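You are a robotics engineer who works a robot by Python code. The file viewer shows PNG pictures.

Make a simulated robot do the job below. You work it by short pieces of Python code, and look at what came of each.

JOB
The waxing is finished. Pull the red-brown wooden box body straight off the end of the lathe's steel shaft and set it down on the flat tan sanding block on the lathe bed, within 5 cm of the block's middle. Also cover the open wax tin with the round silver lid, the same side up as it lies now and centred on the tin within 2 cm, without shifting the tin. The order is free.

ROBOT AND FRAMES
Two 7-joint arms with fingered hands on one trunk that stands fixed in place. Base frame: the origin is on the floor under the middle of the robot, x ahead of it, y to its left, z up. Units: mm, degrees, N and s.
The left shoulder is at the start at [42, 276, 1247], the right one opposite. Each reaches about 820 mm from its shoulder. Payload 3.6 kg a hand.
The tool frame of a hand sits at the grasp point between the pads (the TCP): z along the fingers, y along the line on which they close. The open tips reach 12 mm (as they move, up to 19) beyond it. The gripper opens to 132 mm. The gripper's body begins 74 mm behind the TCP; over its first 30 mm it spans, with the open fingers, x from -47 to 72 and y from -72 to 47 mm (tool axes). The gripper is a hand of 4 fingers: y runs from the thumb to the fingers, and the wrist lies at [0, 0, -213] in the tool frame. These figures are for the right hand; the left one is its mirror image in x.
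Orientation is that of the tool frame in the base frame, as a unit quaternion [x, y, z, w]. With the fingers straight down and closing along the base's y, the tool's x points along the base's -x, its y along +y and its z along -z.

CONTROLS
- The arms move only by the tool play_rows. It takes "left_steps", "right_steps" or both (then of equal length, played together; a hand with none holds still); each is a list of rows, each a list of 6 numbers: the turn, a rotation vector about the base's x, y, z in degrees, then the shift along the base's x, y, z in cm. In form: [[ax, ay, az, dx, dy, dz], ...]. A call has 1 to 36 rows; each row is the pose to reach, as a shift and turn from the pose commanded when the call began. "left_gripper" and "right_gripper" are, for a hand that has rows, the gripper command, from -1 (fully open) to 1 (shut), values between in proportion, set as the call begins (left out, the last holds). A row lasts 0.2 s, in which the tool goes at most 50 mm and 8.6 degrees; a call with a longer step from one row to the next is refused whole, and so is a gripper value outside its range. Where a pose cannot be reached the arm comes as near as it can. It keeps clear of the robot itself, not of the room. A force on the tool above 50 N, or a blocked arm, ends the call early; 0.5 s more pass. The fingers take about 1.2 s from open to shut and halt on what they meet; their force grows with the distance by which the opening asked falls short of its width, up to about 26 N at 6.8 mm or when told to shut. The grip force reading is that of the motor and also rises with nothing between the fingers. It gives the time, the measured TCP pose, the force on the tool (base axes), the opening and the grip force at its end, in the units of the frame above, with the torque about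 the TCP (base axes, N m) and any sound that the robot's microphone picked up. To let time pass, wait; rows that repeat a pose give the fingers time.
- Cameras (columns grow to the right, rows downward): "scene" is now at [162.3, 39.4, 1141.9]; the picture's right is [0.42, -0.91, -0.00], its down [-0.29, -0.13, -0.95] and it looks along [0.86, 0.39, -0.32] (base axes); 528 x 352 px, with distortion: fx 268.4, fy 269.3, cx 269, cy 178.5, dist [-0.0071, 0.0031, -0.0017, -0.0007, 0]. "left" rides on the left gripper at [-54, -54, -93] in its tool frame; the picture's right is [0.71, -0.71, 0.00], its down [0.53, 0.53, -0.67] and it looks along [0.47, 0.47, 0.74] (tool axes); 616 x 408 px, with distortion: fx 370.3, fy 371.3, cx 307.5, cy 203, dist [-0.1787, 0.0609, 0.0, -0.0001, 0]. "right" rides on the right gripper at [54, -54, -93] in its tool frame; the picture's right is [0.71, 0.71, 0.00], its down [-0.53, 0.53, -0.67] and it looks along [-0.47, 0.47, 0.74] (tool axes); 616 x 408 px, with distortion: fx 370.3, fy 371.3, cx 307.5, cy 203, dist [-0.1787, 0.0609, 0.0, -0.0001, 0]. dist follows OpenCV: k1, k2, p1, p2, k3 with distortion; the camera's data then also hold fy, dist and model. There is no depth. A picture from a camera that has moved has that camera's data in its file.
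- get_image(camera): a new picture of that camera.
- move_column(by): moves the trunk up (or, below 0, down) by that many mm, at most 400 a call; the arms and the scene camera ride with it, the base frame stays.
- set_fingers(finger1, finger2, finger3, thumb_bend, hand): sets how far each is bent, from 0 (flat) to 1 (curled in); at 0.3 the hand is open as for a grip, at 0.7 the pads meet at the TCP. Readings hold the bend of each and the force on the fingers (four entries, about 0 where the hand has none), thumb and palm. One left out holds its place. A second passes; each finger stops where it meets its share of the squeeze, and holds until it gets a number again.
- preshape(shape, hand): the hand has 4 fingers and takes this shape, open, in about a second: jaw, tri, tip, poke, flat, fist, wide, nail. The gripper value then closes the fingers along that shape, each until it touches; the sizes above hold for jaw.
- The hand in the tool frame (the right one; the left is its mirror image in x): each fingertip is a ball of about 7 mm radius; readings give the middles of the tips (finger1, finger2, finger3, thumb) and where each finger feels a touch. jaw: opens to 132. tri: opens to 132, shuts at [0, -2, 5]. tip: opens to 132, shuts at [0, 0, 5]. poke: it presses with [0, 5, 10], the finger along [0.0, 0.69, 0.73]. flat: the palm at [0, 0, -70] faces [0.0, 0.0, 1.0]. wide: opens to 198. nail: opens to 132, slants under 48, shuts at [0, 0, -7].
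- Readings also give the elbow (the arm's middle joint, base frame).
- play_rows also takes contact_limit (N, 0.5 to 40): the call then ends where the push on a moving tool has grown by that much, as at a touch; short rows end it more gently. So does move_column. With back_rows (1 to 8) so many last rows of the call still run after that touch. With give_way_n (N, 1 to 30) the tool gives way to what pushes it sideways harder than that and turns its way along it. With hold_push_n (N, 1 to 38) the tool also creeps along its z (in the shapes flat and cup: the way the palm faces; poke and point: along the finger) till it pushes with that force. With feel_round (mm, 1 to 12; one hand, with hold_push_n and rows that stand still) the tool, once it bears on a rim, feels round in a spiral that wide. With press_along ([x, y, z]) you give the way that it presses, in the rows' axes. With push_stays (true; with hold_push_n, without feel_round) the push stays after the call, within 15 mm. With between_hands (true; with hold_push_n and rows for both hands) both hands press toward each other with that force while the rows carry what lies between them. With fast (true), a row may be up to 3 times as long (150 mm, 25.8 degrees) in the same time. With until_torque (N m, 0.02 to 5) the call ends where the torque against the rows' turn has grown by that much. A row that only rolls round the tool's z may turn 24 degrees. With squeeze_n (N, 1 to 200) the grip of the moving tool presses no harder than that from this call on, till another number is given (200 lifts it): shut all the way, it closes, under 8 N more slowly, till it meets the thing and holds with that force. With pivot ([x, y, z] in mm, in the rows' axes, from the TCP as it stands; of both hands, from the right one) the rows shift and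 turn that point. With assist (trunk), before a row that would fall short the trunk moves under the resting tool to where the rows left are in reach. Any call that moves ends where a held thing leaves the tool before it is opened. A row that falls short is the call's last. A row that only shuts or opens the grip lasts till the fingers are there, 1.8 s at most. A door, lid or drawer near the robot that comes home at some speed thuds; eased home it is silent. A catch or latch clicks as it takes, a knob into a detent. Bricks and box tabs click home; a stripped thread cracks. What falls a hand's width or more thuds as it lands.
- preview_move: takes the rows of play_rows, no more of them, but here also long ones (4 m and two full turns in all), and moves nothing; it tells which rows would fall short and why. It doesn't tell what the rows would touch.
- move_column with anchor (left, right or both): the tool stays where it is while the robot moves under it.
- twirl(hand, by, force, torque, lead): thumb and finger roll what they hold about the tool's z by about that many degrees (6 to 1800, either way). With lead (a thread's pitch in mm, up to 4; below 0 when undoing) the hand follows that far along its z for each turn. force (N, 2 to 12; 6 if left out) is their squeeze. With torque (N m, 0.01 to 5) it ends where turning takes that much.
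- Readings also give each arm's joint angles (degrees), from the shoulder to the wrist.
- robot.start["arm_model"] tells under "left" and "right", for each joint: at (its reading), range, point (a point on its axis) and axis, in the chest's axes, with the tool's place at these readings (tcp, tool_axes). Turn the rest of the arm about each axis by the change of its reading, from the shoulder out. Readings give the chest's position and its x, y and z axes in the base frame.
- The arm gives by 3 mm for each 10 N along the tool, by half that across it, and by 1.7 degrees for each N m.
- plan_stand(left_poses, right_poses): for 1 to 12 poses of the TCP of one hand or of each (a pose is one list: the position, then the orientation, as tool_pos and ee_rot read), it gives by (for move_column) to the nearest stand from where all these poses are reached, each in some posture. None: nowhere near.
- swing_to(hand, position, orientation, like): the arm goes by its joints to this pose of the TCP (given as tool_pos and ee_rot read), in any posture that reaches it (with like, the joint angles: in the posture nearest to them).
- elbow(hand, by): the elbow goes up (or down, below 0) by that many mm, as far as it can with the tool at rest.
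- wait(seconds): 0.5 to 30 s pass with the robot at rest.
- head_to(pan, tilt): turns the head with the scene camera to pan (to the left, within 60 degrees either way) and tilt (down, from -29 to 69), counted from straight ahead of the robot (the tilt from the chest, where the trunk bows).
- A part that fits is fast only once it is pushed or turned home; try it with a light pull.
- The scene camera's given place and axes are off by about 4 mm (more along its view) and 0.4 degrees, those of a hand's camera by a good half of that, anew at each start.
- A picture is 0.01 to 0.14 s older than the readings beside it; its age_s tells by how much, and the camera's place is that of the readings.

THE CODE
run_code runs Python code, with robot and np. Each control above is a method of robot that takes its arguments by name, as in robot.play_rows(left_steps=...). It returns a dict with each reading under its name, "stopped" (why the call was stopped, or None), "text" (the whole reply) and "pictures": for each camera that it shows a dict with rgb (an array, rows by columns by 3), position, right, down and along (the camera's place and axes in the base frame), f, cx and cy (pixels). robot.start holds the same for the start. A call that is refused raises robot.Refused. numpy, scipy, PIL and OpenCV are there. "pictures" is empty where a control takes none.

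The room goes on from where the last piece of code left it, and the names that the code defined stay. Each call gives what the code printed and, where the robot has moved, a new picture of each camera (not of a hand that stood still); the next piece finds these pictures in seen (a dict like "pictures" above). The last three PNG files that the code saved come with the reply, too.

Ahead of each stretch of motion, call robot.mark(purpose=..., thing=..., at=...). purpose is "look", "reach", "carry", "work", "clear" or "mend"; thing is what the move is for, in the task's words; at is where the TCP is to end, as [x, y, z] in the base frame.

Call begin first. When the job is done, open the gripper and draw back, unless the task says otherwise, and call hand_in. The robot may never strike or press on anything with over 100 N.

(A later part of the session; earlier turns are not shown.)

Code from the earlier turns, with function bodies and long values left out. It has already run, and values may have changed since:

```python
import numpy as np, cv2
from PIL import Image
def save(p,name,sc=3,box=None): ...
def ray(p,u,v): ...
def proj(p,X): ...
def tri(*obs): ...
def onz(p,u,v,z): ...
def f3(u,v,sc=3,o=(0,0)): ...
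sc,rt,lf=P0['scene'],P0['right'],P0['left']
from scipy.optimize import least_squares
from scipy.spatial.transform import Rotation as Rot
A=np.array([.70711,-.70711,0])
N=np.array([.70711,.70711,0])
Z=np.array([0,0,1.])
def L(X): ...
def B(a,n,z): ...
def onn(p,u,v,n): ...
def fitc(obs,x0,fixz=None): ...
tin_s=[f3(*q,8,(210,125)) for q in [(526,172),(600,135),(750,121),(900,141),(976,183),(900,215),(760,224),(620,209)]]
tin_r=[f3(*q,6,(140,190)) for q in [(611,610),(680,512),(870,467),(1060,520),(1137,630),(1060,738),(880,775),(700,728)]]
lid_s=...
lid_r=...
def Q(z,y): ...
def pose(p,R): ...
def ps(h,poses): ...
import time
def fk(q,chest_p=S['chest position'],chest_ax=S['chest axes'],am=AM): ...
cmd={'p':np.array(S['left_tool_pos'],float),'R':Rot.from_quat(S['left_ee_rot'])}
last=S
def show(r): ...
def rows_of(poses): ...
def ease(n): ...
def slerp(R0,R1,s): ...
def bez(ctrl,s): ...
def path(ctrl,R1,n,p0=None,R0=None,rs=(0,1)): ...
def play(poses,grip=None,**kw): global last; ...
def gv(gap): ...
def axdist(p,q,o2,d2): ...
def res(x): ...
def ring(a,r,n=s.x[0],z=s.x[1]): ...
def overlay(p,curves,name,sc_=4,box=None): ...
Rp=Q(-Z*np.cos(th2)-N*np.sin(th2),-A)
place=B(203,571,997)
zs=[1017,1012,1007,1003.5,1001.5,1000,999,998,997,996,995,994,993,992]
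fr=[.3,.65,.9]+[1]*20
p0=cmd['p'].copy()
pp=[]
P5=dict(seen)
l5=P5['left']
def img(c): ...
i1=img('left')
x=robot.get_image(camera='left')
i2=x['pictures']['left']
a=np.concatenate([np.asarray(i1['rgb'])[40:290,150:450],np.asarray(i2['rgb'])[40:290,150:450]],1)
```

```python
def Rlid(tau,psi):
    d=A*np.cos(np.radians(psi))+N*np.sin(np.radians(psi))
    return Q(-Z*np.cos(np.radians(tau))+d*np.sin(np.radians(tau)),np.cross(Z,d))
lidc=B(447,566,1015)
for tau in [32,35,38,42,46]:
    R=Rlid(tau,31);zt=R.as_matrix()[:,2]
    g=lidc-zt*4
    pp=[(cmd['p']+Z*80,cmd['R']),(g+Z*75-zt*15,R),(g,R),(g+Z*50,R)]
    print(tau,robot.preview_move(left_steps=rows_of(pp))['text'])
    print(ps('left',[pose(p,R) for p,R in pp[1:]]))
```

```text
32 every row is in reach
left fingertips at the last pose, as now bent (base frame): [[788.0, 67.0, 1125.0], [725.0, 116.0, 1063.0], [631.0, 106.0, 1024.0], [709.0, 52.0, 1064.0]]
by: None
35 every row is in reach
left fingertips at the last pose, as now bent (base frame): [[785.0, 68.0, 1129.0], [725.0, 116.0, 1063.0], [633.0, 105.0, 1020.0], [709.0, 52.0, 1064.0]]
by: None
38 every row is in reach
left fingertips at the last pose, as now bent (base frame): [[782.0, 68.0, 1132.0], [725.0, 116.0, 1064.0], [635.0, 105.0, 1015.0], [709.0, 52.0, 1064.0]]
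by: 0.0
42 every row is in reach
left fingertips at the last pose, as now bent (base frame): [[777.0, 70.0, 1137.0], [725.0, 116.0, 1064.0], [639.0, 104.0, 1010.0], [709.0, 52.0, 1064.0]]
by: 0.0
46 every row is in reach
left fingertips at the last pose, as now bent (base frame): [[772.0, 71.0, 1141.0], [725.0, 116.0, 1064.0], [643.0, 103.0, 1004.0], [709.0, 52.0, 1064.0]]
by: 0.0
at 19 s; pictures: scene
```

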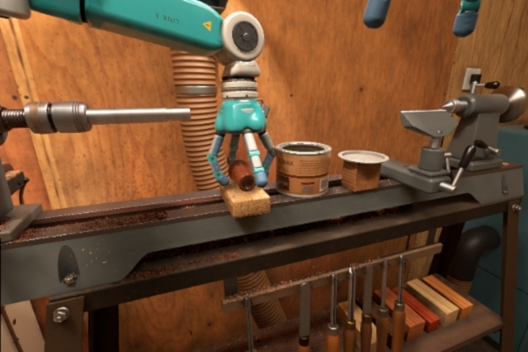

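```python
Rl=Rlid(38,31);zt=Rl.as_matrix()[:,2]
gl=lidc-zt*4
hovl=gl+Z*55
def handpts(gap,side=95):
    pts=[]
    for u,tip,kn in [(np.array([1,0,0]),(side,-8),(68,-45)),(np.array([-1,0,0]),(side,-8),(68,-45)),(np.array([0,1,0]),(gap/2+7,5),(gap/4+33,-35)),(np.array([0,-1,0]),(gap/2+7,5),(gap/4+33,-35))]:
        P=[u*r+np.array([0,0,z]) for r,z in [tip,kn,(36,-80)]]
        for a,b in zip(P[:-1],P[1:]): pts+= [a+(b-a)*s for s in np.linspace(0,1,6)]
    return np.array(pts,float)
def clear(p,R,gap,side=95):
    X=L(R.apply(handpts(gap,side))+p)
    def cyl(c,r,top):
        dr=np.hypot(X[:,0]-c[0],X[:,1]-c[1])-r;dz=X[:,2]-top
        return (np.hypot(np.maximum(dr,0),np.maximum(dz,0))+np.minimum(np.maximum(dr,dz),0)).min()-8
    def bx(lo,hi): return np.linalg.norm(np.maximum(np.maximum(np.array(lo)-X,X-np.array(hi)),0),axis=1).min()-8
    return dict(tin=round(cyl((331,597.5),55,1037)),box=round(bx((181,540,979),(221,604,1019))),shaft=round(bx((-20,588,1094),(124,610,1117))),cube=round(bx((417,543,950),(478,604,1010))),bed=round(bx((-300,543,880),(900,650,953))),blk=round(bx((169,513,950),(232,623,980))))
p0=cmd['p']
pp=path([p0+Z*75,p0+Z*150,B(400,566,1135),hovl],Rl,19,rs=(.15,.95))
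for p,R in pp:print(L(p),clear(p,R,105))
rw=np.array(rows_of(pp));print(np.linalg.norm(np.diff(rw[:,:3],axis=0),axis=1).max(),np.linalg.norm(np.diff(rw[:,3:],axis=0),axis=1).max())
print('grasp',clear(gl,Rl,120),clear(gl,Rl,97,76))
print(robot.preview_move(left_steps=rows_of(pp))['text'])
```

```text
[ 202.2  570.  1002.7] {'tin': 11, 'box': 30, 'shaft': 36, 'cube': 147, 'bed': 37, 'blk': 24}
[ 202.2  570.  1008.8] {'tin': 11, 'box': 30, 'shaft': 34, 'cube': 147, 'bed': 43, 'blk': 27}
[ 202.3  570.  1018.7] {'tin': 11, 'box': 30, 'shaft': 30, 'cube': 147, 'bed': 53, 'blk': 35}
[ 203.   570.  1031.9] {'tin': 11, 'box': 30, 'shaft': 25, 'cube': 147, 'bed': 66, 'blk': 45}
[ 205.1  569.9 1047.7] {'tin': 10, 'box': 34, 'shaft': 20, 'cube': 148, 'bed': 81, 'blk': 59}
[ 209.9  569.8 1064.8] {'tin': 21, 'box': 41, 'shaft': 20, 'cube': 149, 'bed': 97, 'blk': 72}
[ 219.   569.7 1081.8] {'tin': 37, 'box': 50, 'shaft': 27, 'cube': 148, 'bed': 112, 'blk': 86}
[ 233.5  569.4 1097.1] {'tin': 52, 'box': 60, 'shaft': 42, 'cube': 145, 'bed': 126, 'blk': 99}
[ 254.3  568.9 1109.3] {'tin': 65, 'box': 72, 'shaft': 65, 'cube': 139, 'bed': 138, 'blk': 111}
[ 280.6  568.4 1117.2] {'tin': 73, 'box': 80, 'shaft': 93, 'cube': 129, 'bed': 145, 'blk': 114}
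[ 310.8  567.8 1120.2] {'tin': 66, 'box': 90, 'shaft': 124, 'cube': 117, 'bed': 143, 'blk': 112}
[ 342.2  567.1 1118.7] {'tin': 64, 'box': 95, 'shaft': 156, 'cube': 106, 'bed': 133, 'blk': 112}
[ 372.   566.4 1113.3] {'tin': 47, 'box': 104, 'shaft': 187, 'cube': 97, 'bed': 120, 'blk': 115}
[ 397.5  565.9 1105.2] {'tin': 32, 'box': 115, 'shaft': 213, 'cube': 88, 'bed': 105, 'blk': 122}
[ 417.3  565.4 1096. ] {'tin': 22, 'box': 127, 'shaft': 229, 'cube': 73, 'bed': 90, 'blk': 129}
[ 431.   565.1 1087. ] {'tin': 18, 'box': 136, 'shaft': 239, 'cube': 55, 'bed': 77, 'blk': 134}
[ 439.4  564.9 1079.6] {'tin': 21, 'box': 143, 'shaft': 247, 'cube': 45, 'bed': 69, 'blk': 139}
[ 443.6  564.8 1074.8] {'tin': 23, 'box': 147, 'shaft': 251, 'cube': 40, 'bed': 64, 'blk': 141}
[ 444.9  564.7 1073.2] {'tin': 24, 'box': 148, 'shaft': 253, 'cube': 38, 'bed': 63, 'blk': 142}
7.439212741782968 3.1497961394844842
grasp {'tin': 4, 'box': 147, 'shaft': 253, 'cube': 13, 'bed': 15, 'blk': 136} {'tin': 6, 'box': 147, 'shaft': 253, 'cube': 3, 'bed': 19, 'blk': 139}
every row is in reach
left fingertips at the last pose, as now bent (base frame): [[782.0, 68.0, 1137.0], [725.0, 116.0, 1069.0], [635.0, 105.0, 1020.0], [709.0, 52.0, 1069.0]]
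at 19 s; pictures: scene
```

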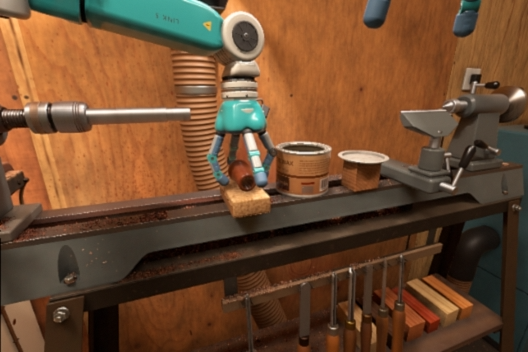

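```python
for tau in [30,33,35,38]:
    for psi in [22,25,28,31,35]:
        R=Rlid(tau,psi);g=lidc-R.as_matrix()[:,2]*5
        X=handpts(114);
        c=clear(g,R,114);print(tau,psi,c['tin'],c['cube'],c['bed'],end=' | ')
    print()
for tau in [28,30,33]:
    R=Rlid(tau,26);g=lidc-R.as_matrix()[:,2]*5
    print(tau,robot.preview_move(left_steps=rows_of([(cmd['p']+Z*80,cmd['R']),(g+Z*55,R),(g+A*6,R)]))['text'][:200])
```

```text
30 22 10 14 20 | 30 25 14 13 22 | 30 28 12 11 24 | 30 31 10 10 26 | 30 35 6 9 30 | 
33 22 10 14 15 | 33 25 12 13 17 | 33 28 10 11 20 | 33 31 8 10 22 | 33 35 5 9 26 | 
35 22 10 14 12 | 35 25 11 13 14 | 35 28 9 11 17 | 35 31 7 10 20 | 35 35 4 9 24 | 
38 22 11 14 8 | 38 25 9 13 10 | 38 28 7 11 13 | 38 31 5 10 16 | 38 35 2 9 20 | 
28 every row is in reach
left fingertips at the last pose, as now bent (base frame): [[794.0, 55.0, 1071.0], [731.0, 112.0, 1014.0], [634.0, 110.0, 981.0], [710.0, 49.0, 1014.0]]
30 every row is in reach
left fingertips at the last pose, as now bent (base frame): [[792.0, 56.0, 1073.0], [731.0, 111.0, 1014.0], [635.0, 109.0, 978.0], [710.0, 49.0, 1014.0]]
33 every row is in reach
left fingertips at the last pose, as now bent (base frame): [[789.0, 57.0, 1077.0], [731.0, 112.0, 1014.0], [637.0, 109.0, 974.0], [710.0, 49.0, 1014.0]]
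at 19 s; pictures: scene
```

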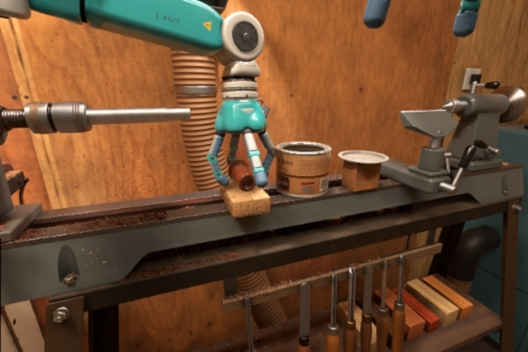

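```python
Rl=Rlid(33,26);zt=Rl.as_matrix()[:,2]
gl=lidc-zt*5;hovl=gl+Z*50
p0=cmd['p']
pp=path([p0+Z*80-A*3,p0+Z*150,B(410,560,1140),hovl],Rl,20,rs=(.15,.95))
cl=[clear(p,R,102) for p,R in pp];print({k:min(c[k] for c in cl) for k in cl[0]})
rw=np.array(rows_of(pp));print(np.linalg.norm(np.diff(rw[:,:3],axis=0),axis=1).max())
robot.mark(purpose='reach',thing='round silver lid',at=list(map(float,gl)))
r=play(pp,grip=gv(102))
```

```text
{'tin': 12, 'box': 29, 'shaft': 19, 'cube': 44, 'bed': 37, 'blk': 22}
7.192706337097086
stopped None t 23.8
  tool_pos [714.7, 86.2, 1068.3]
  ee_rot [0.159, 0.945, -0.049, 0.282]
  contact_force [-0.6, -0.6, -0.7]
  wrist_torque [0.0, 0.03, 0.0]
  finger_gap 101.5
  grasp_force 0.0
  fingertips [[-96.3, -0.1, -9.7], [0.4, 57.5, 5.0], [95.4, 0.0, -8.4], [0.5, -58.4, 4.5]]
  finger forces [0.0, 0.0, 0.0, 0.1, 0.1, 0.0]
  joint angles [91.9, 23.0, -80.4, 42.5, -94.3, 55.8, -68.0]
  elbow [355.1, 276.0, 1260.4]
  lathe [ 444.4  566.3 1068.3] err [ 1.   1.2 -0.9] F lathe [ 0.  -0.8 -0.7]
at 24 s; pictures: scene, left
```

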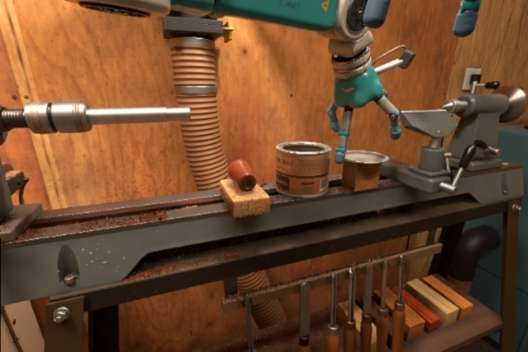

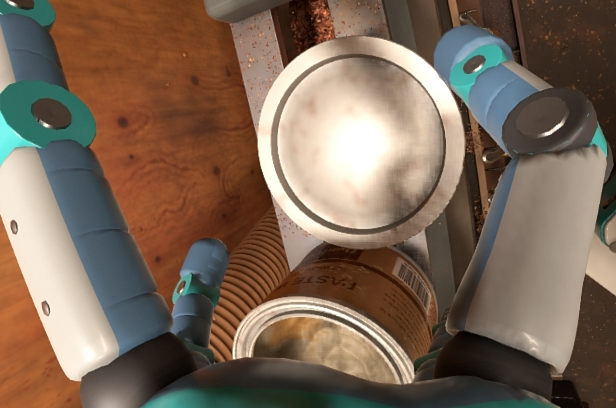

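```python
P6=dict(seen);l6=P6['left']
save(l6,'a.png',4,(220,20,490,400));save(P6['scene'],'b.png',6,(260,70,460,210))
```

```text
at 24 s; pictures: a.png, b.png
```

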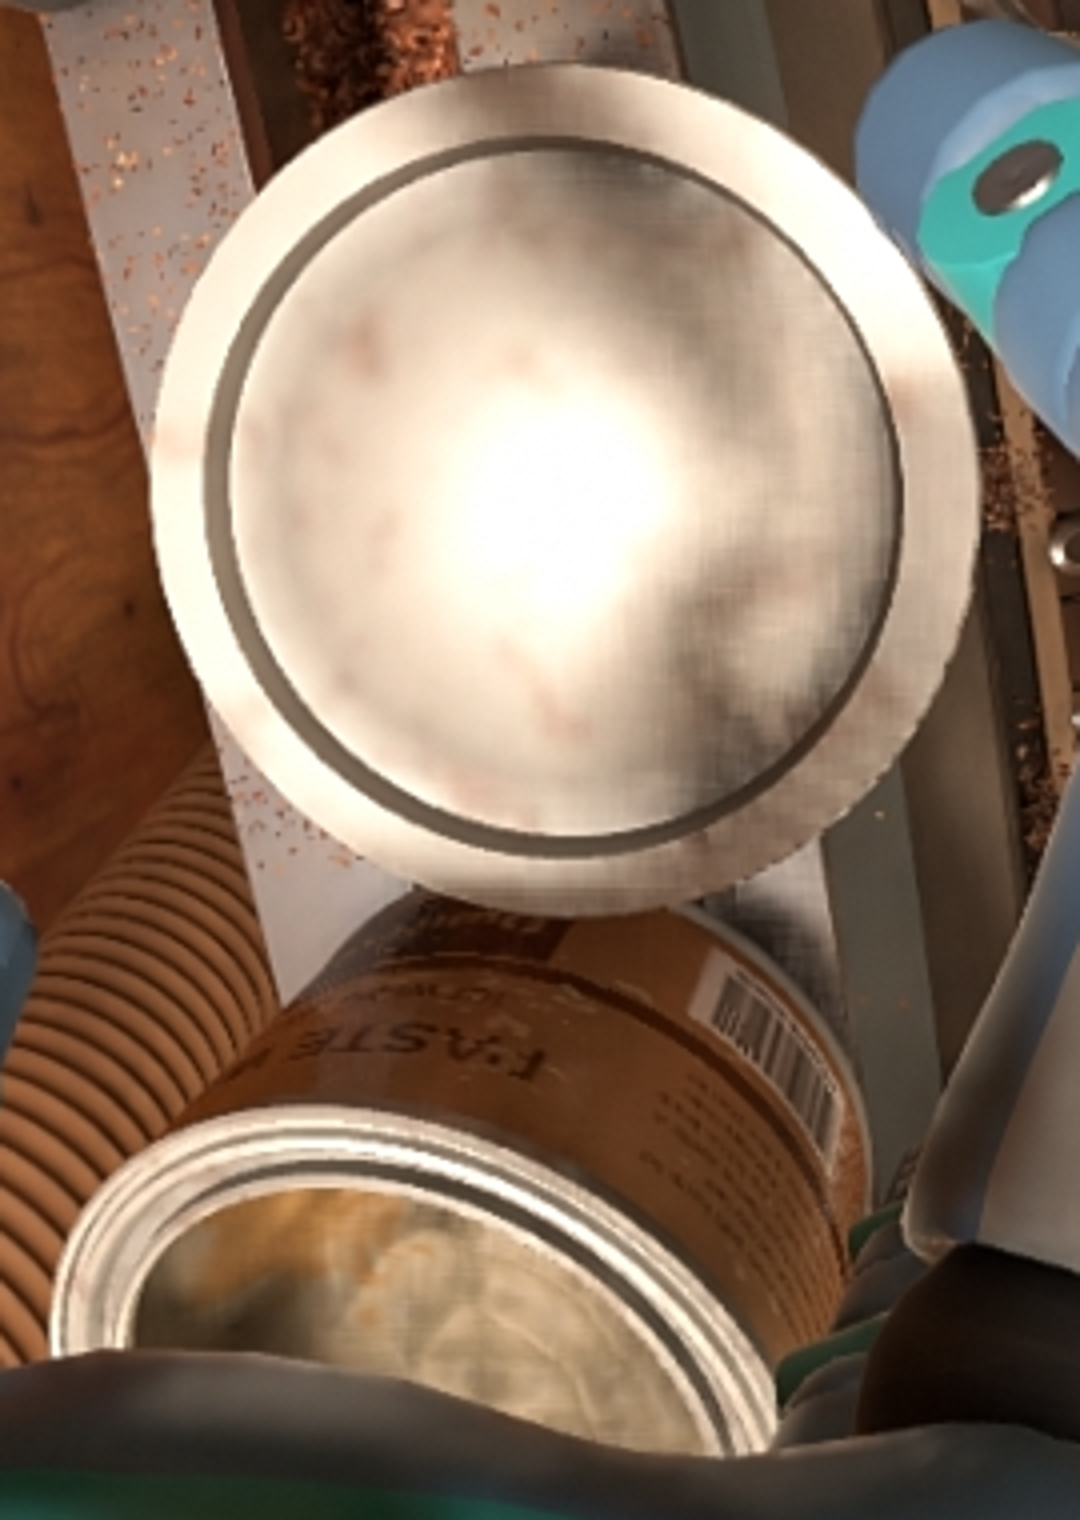

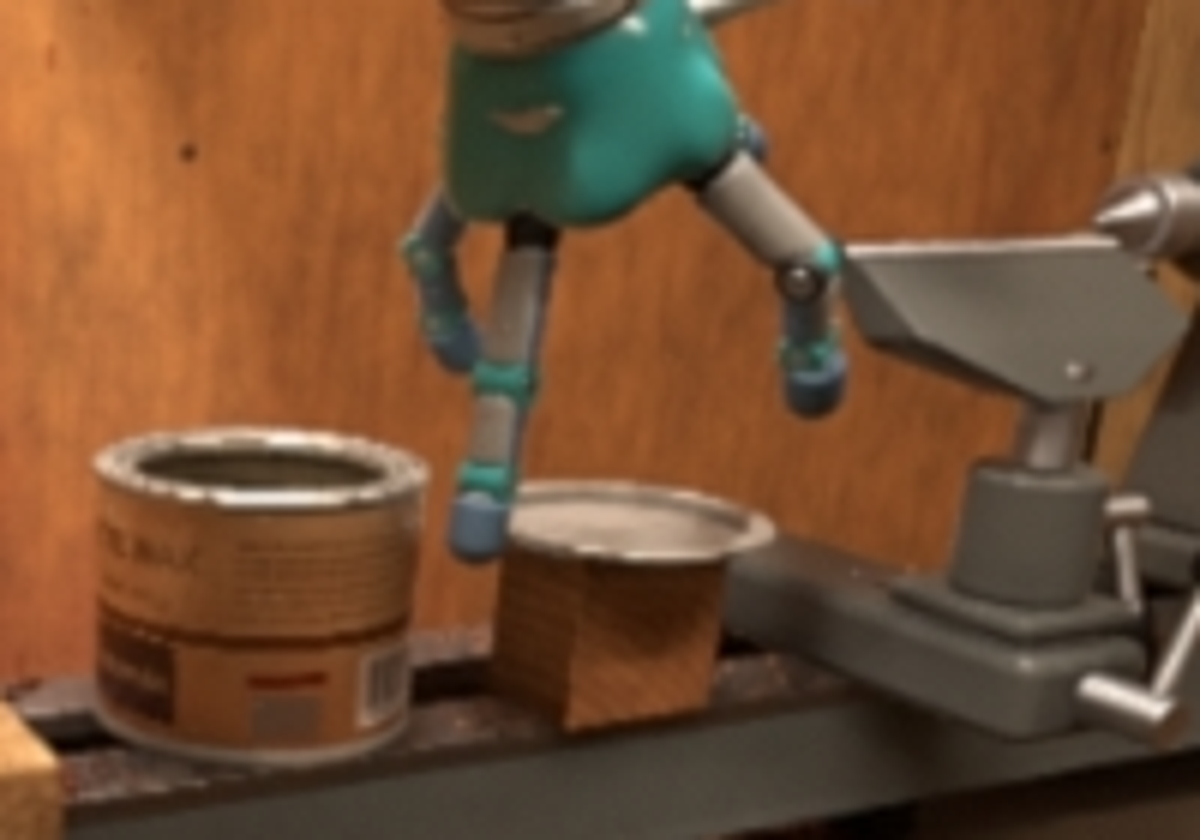

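```python
o4=(220,20)
lid_l=[f3(*q,4,o4) for q in [(150,480),(175,290),(255,192),(400,88),(560,62),(690,85),(850,188),(950,330),(980,500),(945,665),(830,830),(690,900),(560,917),(410,882),(290,800),(200,685)]]
lid_in=[f3(*q,4,o4) for q in [(203,490),(260,265),(400,165),(540,135),(720,175),(850,305),(903,490),(865,675),(740,805),(570,857),(400,815),(260,690)]]
tin_l=[f3(*q,4,o4) for q in [(50,1330),(75,1240),(160,1140),(290,1104),(440,1120),(600,1195),(720,1300),(775,1390)]]
tin_in=[f3(*q,4,o4) for q in [(133,1330),(170,1235),(300,1188),(440,1205),(570,1270),(680,1370),(720,1445)]]
for nm,obs,x0 in [('lid l+r',[(l6,lid_l),(rt,lid_r)],[713,84,1016,48]),('lid l+s',[(l6,lid_l),(sc,lid_s)],[713,84,1016,48]),('lid all',[(l6,lid_l),(rt,lid_r),(sc,lid_s)],[713,84,1016,48]),
   ('tin l+r',[(l6,tin_l),(rt,tin_r)],[656,189,1036,54]),('tin l+s',[(l6,tin_l),(sc,tin_s)],[656,189,1036,54]),('tin all',[(l6,tin_l),(rt,tin_r),(sc,tin_s)],[656,189,1036,54])]:
    x,e=fitc(obs,x0);print(nm,x,round(e,2),L(x[:3]))
x,e=fitc([(l6,lid_in)],[713,84,1016,40],1016);print('lid in',x,e,L(x[:3]))
x,e=fitc([(l6,tin_in)],[656,189,1034,42],1034);print('tin in',x,e,L(x[:3]))
print('rest end',[ (L(t[0]),t[1]) for t in [tri((sc,*f3(1203,331)),(rt,*f3(120,932))),tri((sc,*f3(1335,328)),(rt,*f3(43,928)))]])
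Rm=Rot.from_quat(last['left_ee_rot']);tips=Rm.apply(last['left_fingertips'])+last['left_tool_pos']
print(L(tips),(proj(P6['scene'],tips)-[260,70]+.5)*6, proj(l6,tips))
```

```text
lid l+r [ 718.2   82.5 1013.2   49.7] 1.2 [ 449.5  566.2 1013.2]
lid l+s [ 717.9   82.  1015.6   49. ] 1.02 [ 449.7  565.6 1015.6]
lid all [ 718.    82.3 1014.3   49.4] 1.27 [ 449.5  565.9 1014.3]
tin l+r [ 660.   191.4 1032.8   54.5] 0.68 [ 331.3  602.1 1032.8]
tin l+s [ 660.1  189.5 1035.2   54. ] 1.13 [ 332.8  600.8 1035.2]
tin all [ 659.7  190.5 1034.4   54.6] 1.06 [ 331.8  601.1 1034.4]
lid in [ 717.9   81.6 1016.    41.3] 0.9315915229724371 [ 449.9  565.4 1016. ]
tin in [ 659.2  189.8 1031.7   43. ] 0.9191172904969118 [ 332.   600.3 1031.7]
rest end [(array([ 604.8,  599. , 1089.6]), [32.7, 32.7]), (array([ 633.2,  550.9, 1100.4]), [3.7, 3.7])]
[[ 512.1  599.2 1129.2]
 [ 421.5  619.1 1063.7]
 [ 368.5  529.4 1023. ]
 [ 471.7  514.7 1064.4]] [[753.1 160. ]
 [479.4 358.8]
 [492.4 548.1]
 [823.4 394.7]] [[-15.4 -32.9]
 [209.9 254.5]
 [455.9 314.4]
 [456.8  61.8]]
at 24 s; pictures: none, as the robot has not moved
```

```python
print('rest left end',L(onn(sc,*f3(1203,331),551)))
lidc=B(449.5,566,1013);tinc=B(331.5,601.5,1033)
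gl=lidc-Z*1.5-zt*5.2-np.array([.7,.8,-.4])
print(L(gl),clear(gl,Rl,116))
robot.mark(purpose='reach',thing='round silver lid',at=list(map(float,gl)))
r=play(path([gl+Z*25,gl],Rl,8),grip=gv(116))
Rm=Rot.from_quat(last['left_ee_rot']);tips=Rm.apply(last['left_fingertips'])+last['left_tool_pos'];print(L(tips),L((tips[1]+tips[3])/2))
```

```text
rest left end [ 509.2  551.  1103.1]
[ 447.   563.7 1016.3] {'tin': 12, 'box': 143, 'shaft': 257, 'cube': 11, 'bed': 16, 'blk': 132}
stopped None t 25.6
  tool_pos [715.0, 82.3, 1015.5]
  ee_rot [0.158, 0.945, -0.048, 0.282]
  contact_force [0.0, 0.4, -0.2]
  wrist_torque [-0.03, 0.04, 0.0]
  finger_gap 115.1
  grasp_force 0.0
  fingertips [[-96.3, -0.1, -9.7], [0.3, 64.1, 4.6], [95.4, 0.0, -8.4], [-0.2, -64.6, 4.8]]
  finger forces [0.0, 0.0, 0.0, 0.0, 0.0, 0.0]
  joint angles [87.7, 20.0, -81.8, 39.6, -96.0, 51.2, -68.1]
  elbow [354.5, 265.6, 1228.7]
  lathe [ 447.4  563.8 1015.5] err [ 0.3 -0.2 -0.8] F lathe [-0.3  0.3 -0.2]
[[ 515.   596.7 1076.4]
 [ 421.3  622.4 1011.4]
 [ 371.6  526.7  970.2]
 [ 478.2  506.9 1011.7]] [ 449.8  564.7 1011.5]
at 26 s; pictures: scene, left
```

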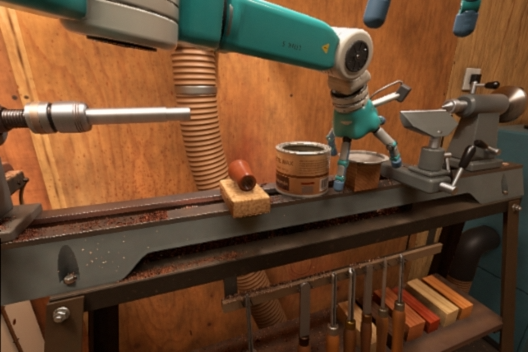

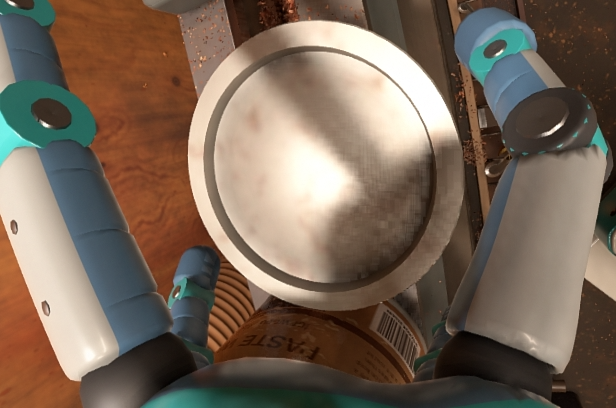

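```python
P7=dict(seen);l7=P7['left']
def circ(c,r,n=200):
    t=np.linspace(0,2*np.pi,n);return np.stack([c[0]+r*np.cos(t),c[1]+r*np.sin(t),c[2]+0*t],1)
from scipy.ndimage import map_coordinates,gaussian_filter
def edgepts(p,c,r,w=6,n=72,minc=18):
    g=gaussian_filter(np.asarray(p['rgb']).astype(float).mean(2),.7)
    uv=proj(p,circ(c,r,n));cc=uv.mean(0);out=[]
    for q in uv[:-1]:
        d=(q-cc)/np.linalg.norm(q-cc);s=np.arange(-w,w+.01,.25);P=q+s[:,None]*d
        v=map_coordinates(g,[P[:,1],P[:,0]],order=1);dv=-np.gradient(v,s);i=dv.argmax()
        if dv[i]>minc and 2<i<len(s)-3: out.append(P[i])
    return out
e6=edgepts(l6,lidc,49.7);e7=edgepts(l7,lidc,49.7,w=9);print(len(e6),len(e7))
x,e=fitc([(l6,e6),(l7,e7)],[718,82,1013,49.7]);print(x,e,L(x[:3]))
x2,e=fitc([(l7,e7)],[718,82,1013,49.7]);print(x2,e,L(x2[:3]))
overlay(l7,[circ(x,x[3])]+[circ(t,.5,10) for t in tips],'a.png',3,(150,0,560,340))
save(P7['scene'],'b.png',8,(300,120,430,205))
```

```text
64 65
[ 717.6   82.8 1012.8   49.7] 0.8668756545307978 [ 448.8  566.  1012.8]
[ 718.    84.2 1009.7   51.2] 0.35071301383718406 [ 448.2  567.2 1009.7]
at 26 s; pictures: a.png, b.png
```

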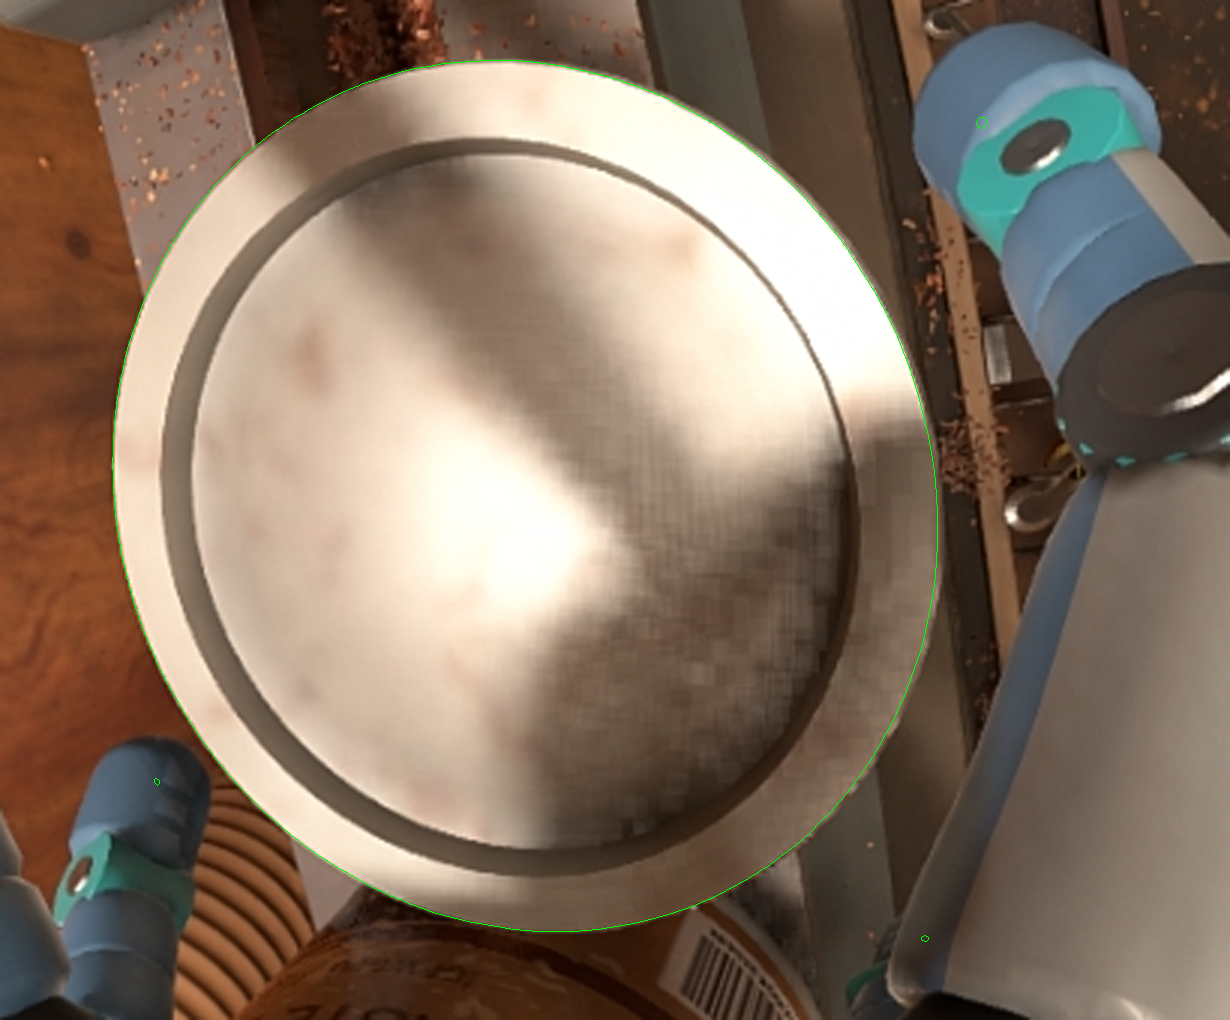

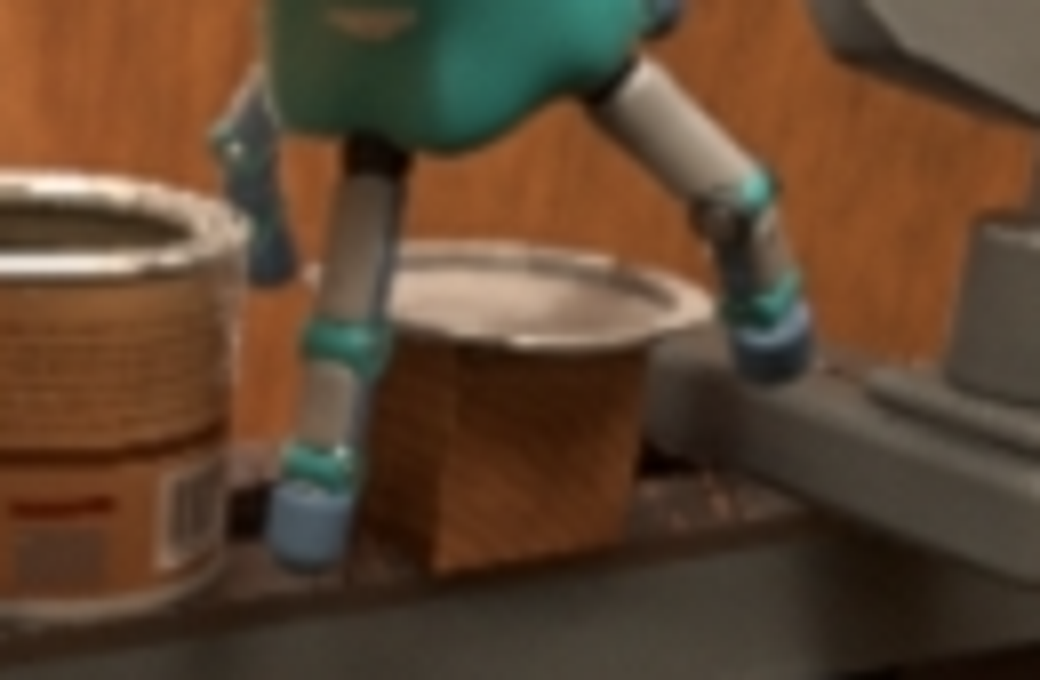

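```python
r=play([(cmd['p'].copy(),cmd['R'])],grip=gv(90),squeeze_n=9)
Rm=Rot.from_quat(last['left_ee_rot']);tips=Rm.apply(last['left_fingertips'])+last['left_tool_pos'];print(L(tips),L((tips[1]+tips[3])/2));print(r['text'])
```

```text
stopped None t 27.3
  tool_pos [715.0, 82.0, 1015.7]
  ee_rot [0.159, 0.945, -0.049, 0.282]
  contact_force [0.9, 0.0, 0.1]
  wrist_torque [0.0, 0.01, 0.04]
  finger_gap 66.1
  grasp_force 2.1
  fingertips [[-88.3, -0.4, -1.9], [-0.1, 37.0, 5.9], [89.8, -0.3, -2.8], [-0.7, -42.0, 6.0]]
  finger forces [0.0, 0.1, 0.0, 0.0, 0.0, 0.0]
  joint angles [87.7, 19.9, -81.8, 39.6, -96.0, 51.2, -68.1]
  elbow [355.1, 268.5, 1228.8]
  lathe [ 447.6  563.6 1015.7] err [ 0.3 -0.5 -0.6] F lathe [0.6 0.6 0.1]
[[ 513.2  595.1 1065.7]
 [ 434.5  598.3 1010.7]
 [ 378.8  529.8  968.8]
 [ 469.4  527.4 1011.2]] [ 451.9  562.9 1011. ]
t: 27.3
left_tool_pos: [715.0, 82.0, 1015.7]
left_ee_rot: [0.159, 0.945, -0.049, 0.282]
left_contact_force: [0.9, 0.0, 0.1]
left_mean force: [0.07, -0.13, 0.13]
left_wrist_torque: [0.0, 0.01, 0.04]
left_finger_gap: 66.1
left_grasp_force: 2.1
left_shape: tip
left_bend: [0.14, 0.52, 0.14, 0.48]
left_finger forces: [0.0, 0.1, 0.0, 0.0, 0.0, 0.0]
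left_fingertips: [[-88.3, -0.4, -1.9], [-0.1, 37.0, 5.9], [89.8, -0.3, -2.8], [-0.7, -42.0, 6.0]]
left_joint angles: [87.7, 19.9, -81.8, 39.6, -96.0, 51.2, -68.1]
left_elbow: [355.1, 268.5, 1228.8]
right_tool_pos: [416.9, -13.0, 1203.3]
right_ee_rot: [-0.001, 1.0, 0.0, 0.0]
right_contact_force: [-0.3, -1.3, -0.7]
right_mean force: [-0.07, 0.06, 0.03]
right_wrist_torque: [0.02, 0.02, 0.02]
right_finger_gap: 131.8
right_grasp_force: 0.0
right_shape: jaw
right_bend: [0.3, 0.3, 0.3, 0.3]
right_finger forces: [0.1, 0.1, 0.1, 0.0, 0.0, 0.1]
right_fingertips: [[71.6, 0.5, 4.8], [-0.5, 72.0, 5.4], [-71.7, -0.2, 4.7], [-0.2, -72.9, 5.3]]
right_joint angles: [100.8, 26.2, -57.3, 82.9, 100.9, -108.0, -9.2]
right_elbow: [348.5, -277.7, 1323.0]
left joints allow a turn about the tool's z of: [100.0, -240.0]
trunk travel left (down, up): [-502.0, 174.0]
chest position: [2.4, -0.2, 1224.7]
chest axes: [[0.9999, 0.0, -0.0109], [0.0, 1.0, 0.0], [0.0109, 0.0, 0.9999]]
head pan, tilt: [24.6, 18.4]
at 27 s; pictures: scene, left
```

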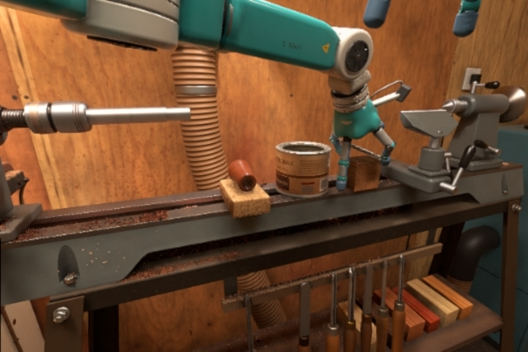

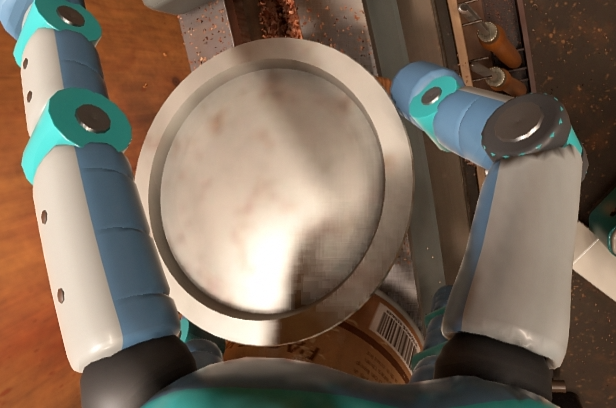

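```python
P8=dict(seen);l8=P8['left']
save(P8['scene'],'b.png',10,(300,120,420,205));save(l8,'a.png',3)
```

```text
at 27 s; pictures: b.png, a.png
```

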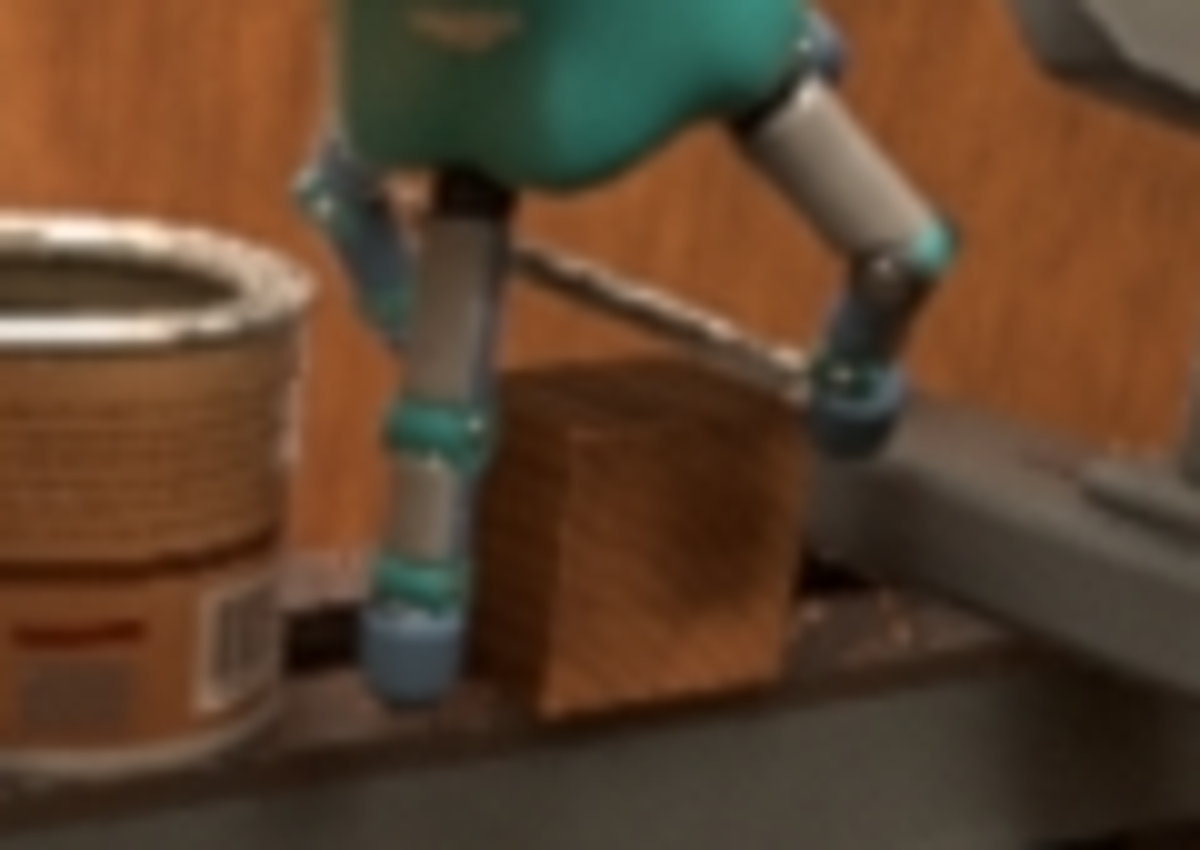

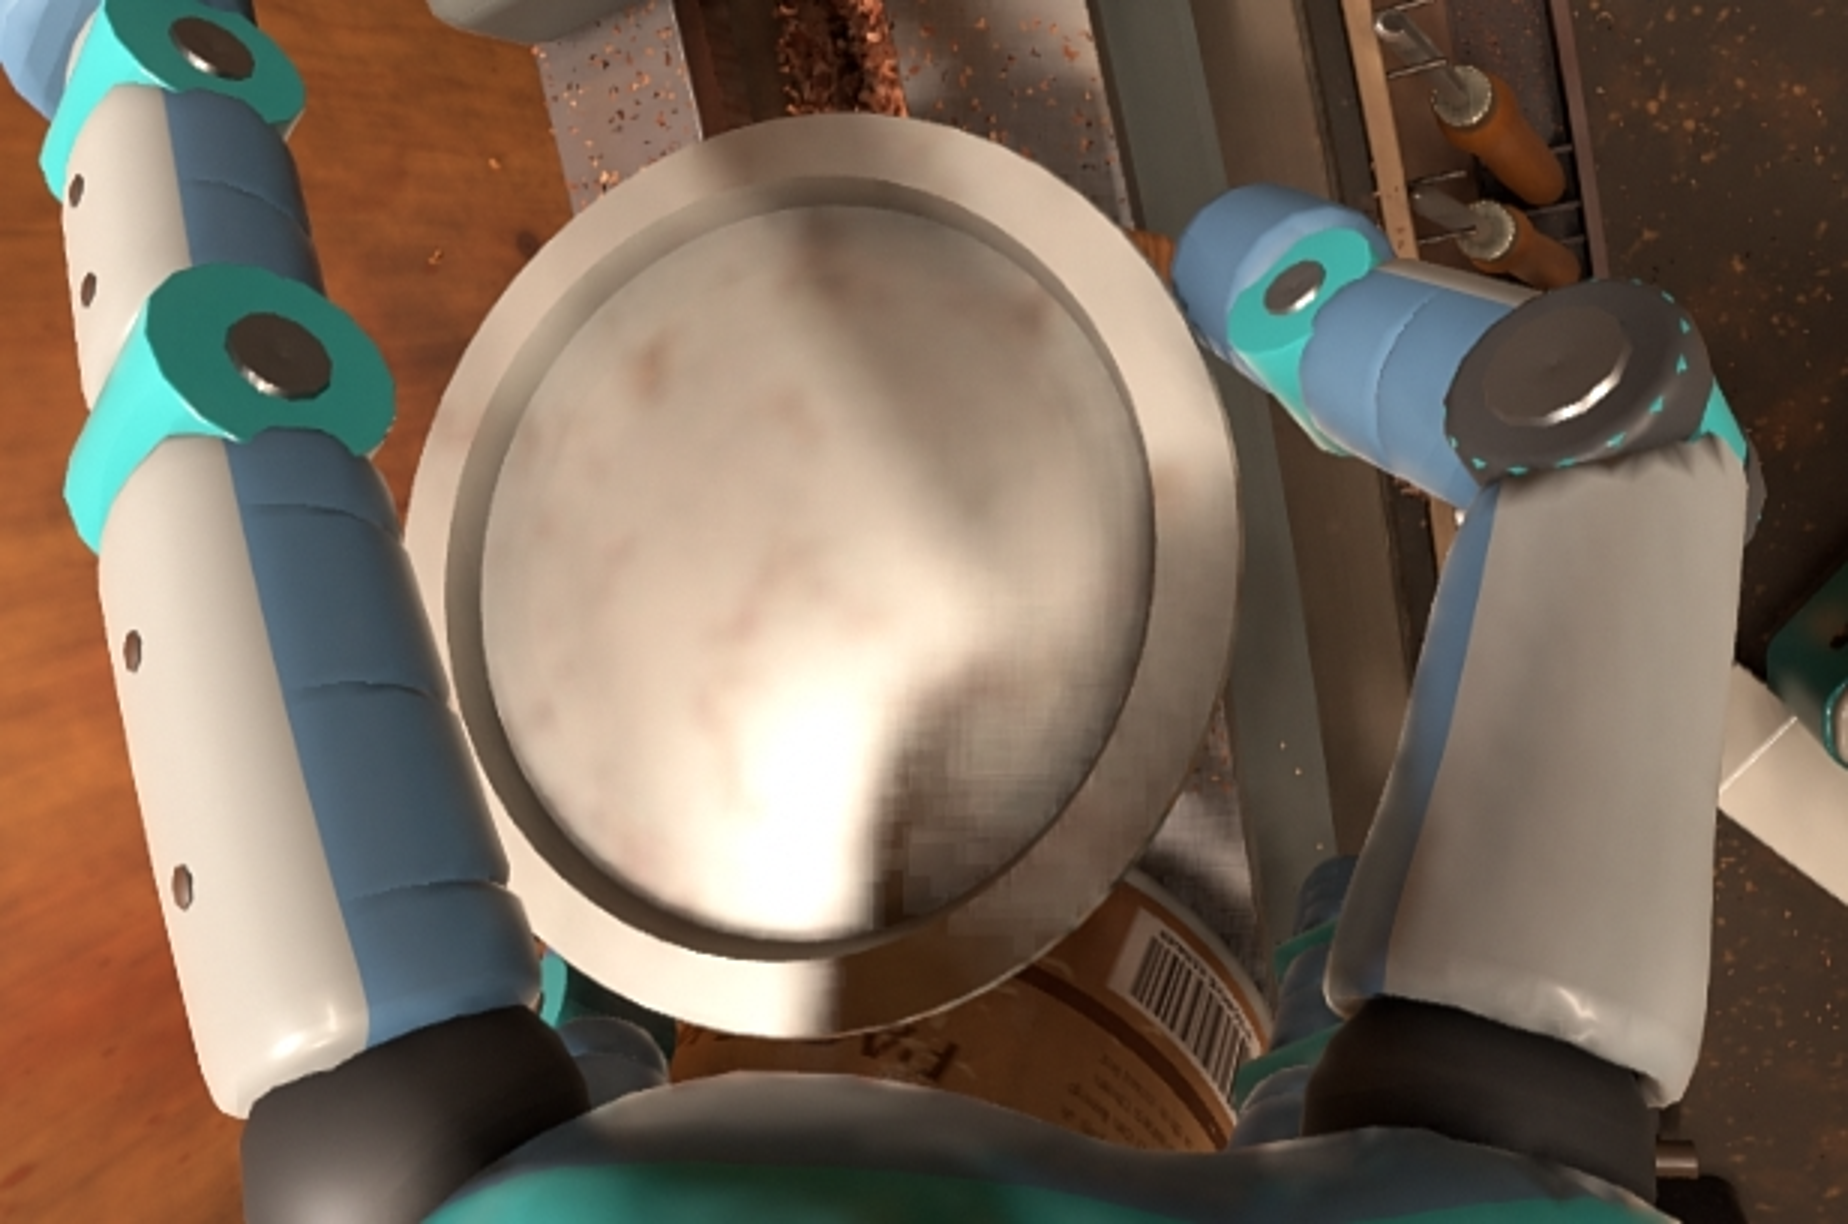

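```python
s8=P8['scene']
lid8=[f3(*q) for q in [(405,530),(440,405),(520,272),(620,180),(750,122),(870,113),(990,145),(1090,210),(1170,295),(1222,410),(1240,530),(1222,690),(1150,840),(1040,965),(900,1028),(780,1037),(650,1008),(545,940)]]
in8=[f3(*q) for q in [(445,590),(470,440),(560,290),(690,200),(830,175),(980,210),(1100,320),(1155,520),(1125,720),(1010,885),(830,960),(660,940),(520,830)]]
def tcirc(x,r,n=720):
    t=np.linspace(0,2*np.pi,n);R=Rot.from_rotvec([x[3],x[4],0])
    return R.apply(np.stack([r*np.cos(t),r*np.sin(t),0*t],1))+x[:3]
def cres(p,C,pts):
    uv=proj(p,C);r=[]
    for q in pts:
        d=np.linalg.norm(uv[:-1]-q,axis=1);i=d.argmin();t=uv[i+1]-uv[i];t/=np.linalg.norm(t);e=q-uv[i];r.append(t[0]*e[1]-t[1]*e[0])
    return r
def fitt(p,pts,x0,r=49.7):
    s=least_squares(lambda x:cres(p,tcirc(x,r),pts),x0,x_scale=[1,1,1,.02,.02]);return s.x,np.sqrt(np.mean(s.fun**2))
x,e=fitt(l8,lid8,[718,92,1030,.4,0.1]);nrm=Rot.from_rotvec([x[3],x[4],0]).apply(Z)
print(L(x[:3]),'normal',np.round(L(nrm),2).tolist(),'tilt',np.degrees(np.arccos(nrm[2])),e)
C=L(tcirc(x,49.7));print('low',C[C[:,2].argmin()],'high',C[C[:,2].argmax()])
x8=x
# scene correction from the fingertips, then the cube top corners
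o10=(300,120)
print((proj(s8,tips)-o10+.5)*10)
for q in [(572,432),(810,405),(690,355),(500,375)]:
    u,v=f3(*q,10,o10);print(q,[L(onz(s8,u+1.6,v+1.5,z)) for z in (1005,1008)])
for q in [(543,717),(780,680),(470,650)]:
    u,v=f3(*q,10,o10);print(q,L(onz(s8,u+1.6,v+1.5,950)))
print('corner in hand cam',[L(onz(l8,*f3(1172,237),z)) for z in (1005,1008)],[L(onz(l8,*f3(1125,228),z)) for z in (1005,1008)])
overlay(s8,[tcirc(x,49.7)],'b.png',10,(300,120,420,205))
```

```text
[ 451.1  578.3 1026.8] normal [0.33, -0.11, 0.94] tilt 20.102709117323318 0.6458517825178992
low [ 495.2  563.  1009.7] high [ 407.   593.4 1043.9]
[[833.3  81.8]
 [488.6 363.9]
 [441.8 693.3]
 [869.5 428.6]]
(572, 432) [array([ 425.8,  553.6, 1005. ]), array([ 418.5,  544.8, 1008. ])]
(810, 405) [array([ 483.8,  553.4, 1005. ]), array([ 475.3,  544.6, 1008. ])]
(690, 355) [array([ 489.9,  596.1, 1005. ]), array([ 481.2,  586.3, 1008. ])]
(500, 375) [array([ 440.5,  596. , 1005. ]), array([ 432.9,  586.2, 1008. ])]
(543, 717) [418.9 544.6 950. ]
(780, 680) [477.3 544.5 950. ]
(470, 650) [428.8 581.9 950. ]
corner in hand cam [array([ 474.2,  533.2, 1005. ]), array([ 474. ,  532.7, 1008. ])] [array([ 476.2,  537.8, 1005. ]), array([ 476. ,  537.2, 1008. ])]
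at 27 s; pictures: b.png
```

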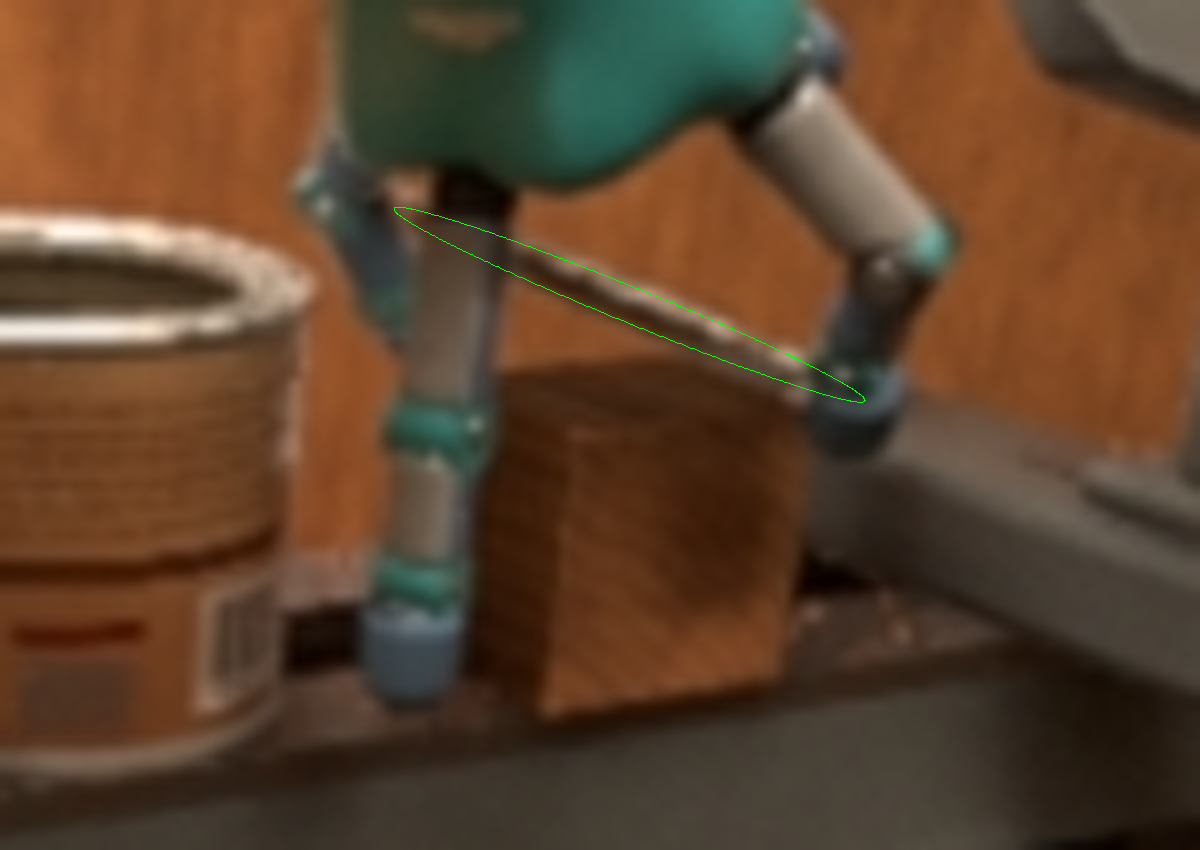

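```python
np.set_printoptions(precision=2,suppress=True)
# camera in the tool frame, for back-projection on the thumb's side plane
camT=dict(l8);camT['position']=np.array([-54,-54,-93.]);Rm=Rot.from_quat(last['left_ee_rot'])
for k in ['right','down','along']:camT[k]=Rm.inv().apply(l8[k])
print(Rm.inv().apply(l8['position']-np.array(last['left_tool_pos'])))
camT['position']=Rm.inv().apply(l8['position']-np.array(last['left_tool_pos']))
def onx(u,v,x):
    o,d=ray(camT,u,v);return o+d*(x-o[0])/d[0]
for nm,pip,dip,tip in [('132',f3(1568,355),f3(1538,105),(-72.5,5)),('115',(536,123),f3(1035,146,3,(150,0)),(-64.6,4.8)),('101',(541,118),f3(1017,177,4,o4),(-58.4,4.5)),('66',f3(1555,367),f3(1293,287),(-42,6)),('30',f3(1350,436),f3(1100,426),(-17.6,4.3))]:
    a=onx(*pip,-8.5);b=onx(*dip,-7.5)
    print(nm,'pip',a[1:],'dip',b[1:],'tip',tip,'mid slant',np.degrees(np.arctan2(b[1]-a[1],b[2]-a[2])).round(),np.linalg.norm(b-a).round(1),'distal slant',np.degrees(np.arctan2(tip[0]-b[1],tip[1]-b[2])).round(),np.hypot(tip[0]-b[1],tip[1]-b[2]).round(1))
save(P6['left'],'a.png',8,(410,0,560,130));save(P6['left'],'b.png',8,(150,220,260,340))
```

```text
[-53.86 -53.24 -93.77]
132 pip [-58.86 -41.31] dip [-68.93 -15.97] tip (-72.5, 5) mid slant -22.0 27.3 distal slant -10.0 21.3
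115 pip [-59.95 -44.2 ] dip [-64.42 -16.08] tip (-64.6, 4.8) mid slant -9.0 28.5 distal slant -1.0 20.9
101 pip [-61.03 -43.87] dip [-59.03 -16.02] tip (-58.4, 4.5) mid slant 4.0 27.9 distal slant 2.0 20.5
66 pip [-57.92 -41.54] dip [-47.36 -15.57] tip (-42, 6) mid slant 22.0 28.1 distal slant 14.0 22.2
30 pip [-45.96 -36.11] dip [-28.06 -14.53] tip (-17.6, 4.3) mid slant 40.0 28.0 distal slant 29.0 21.5
at 27 s; pictures: a.png, b.png
```

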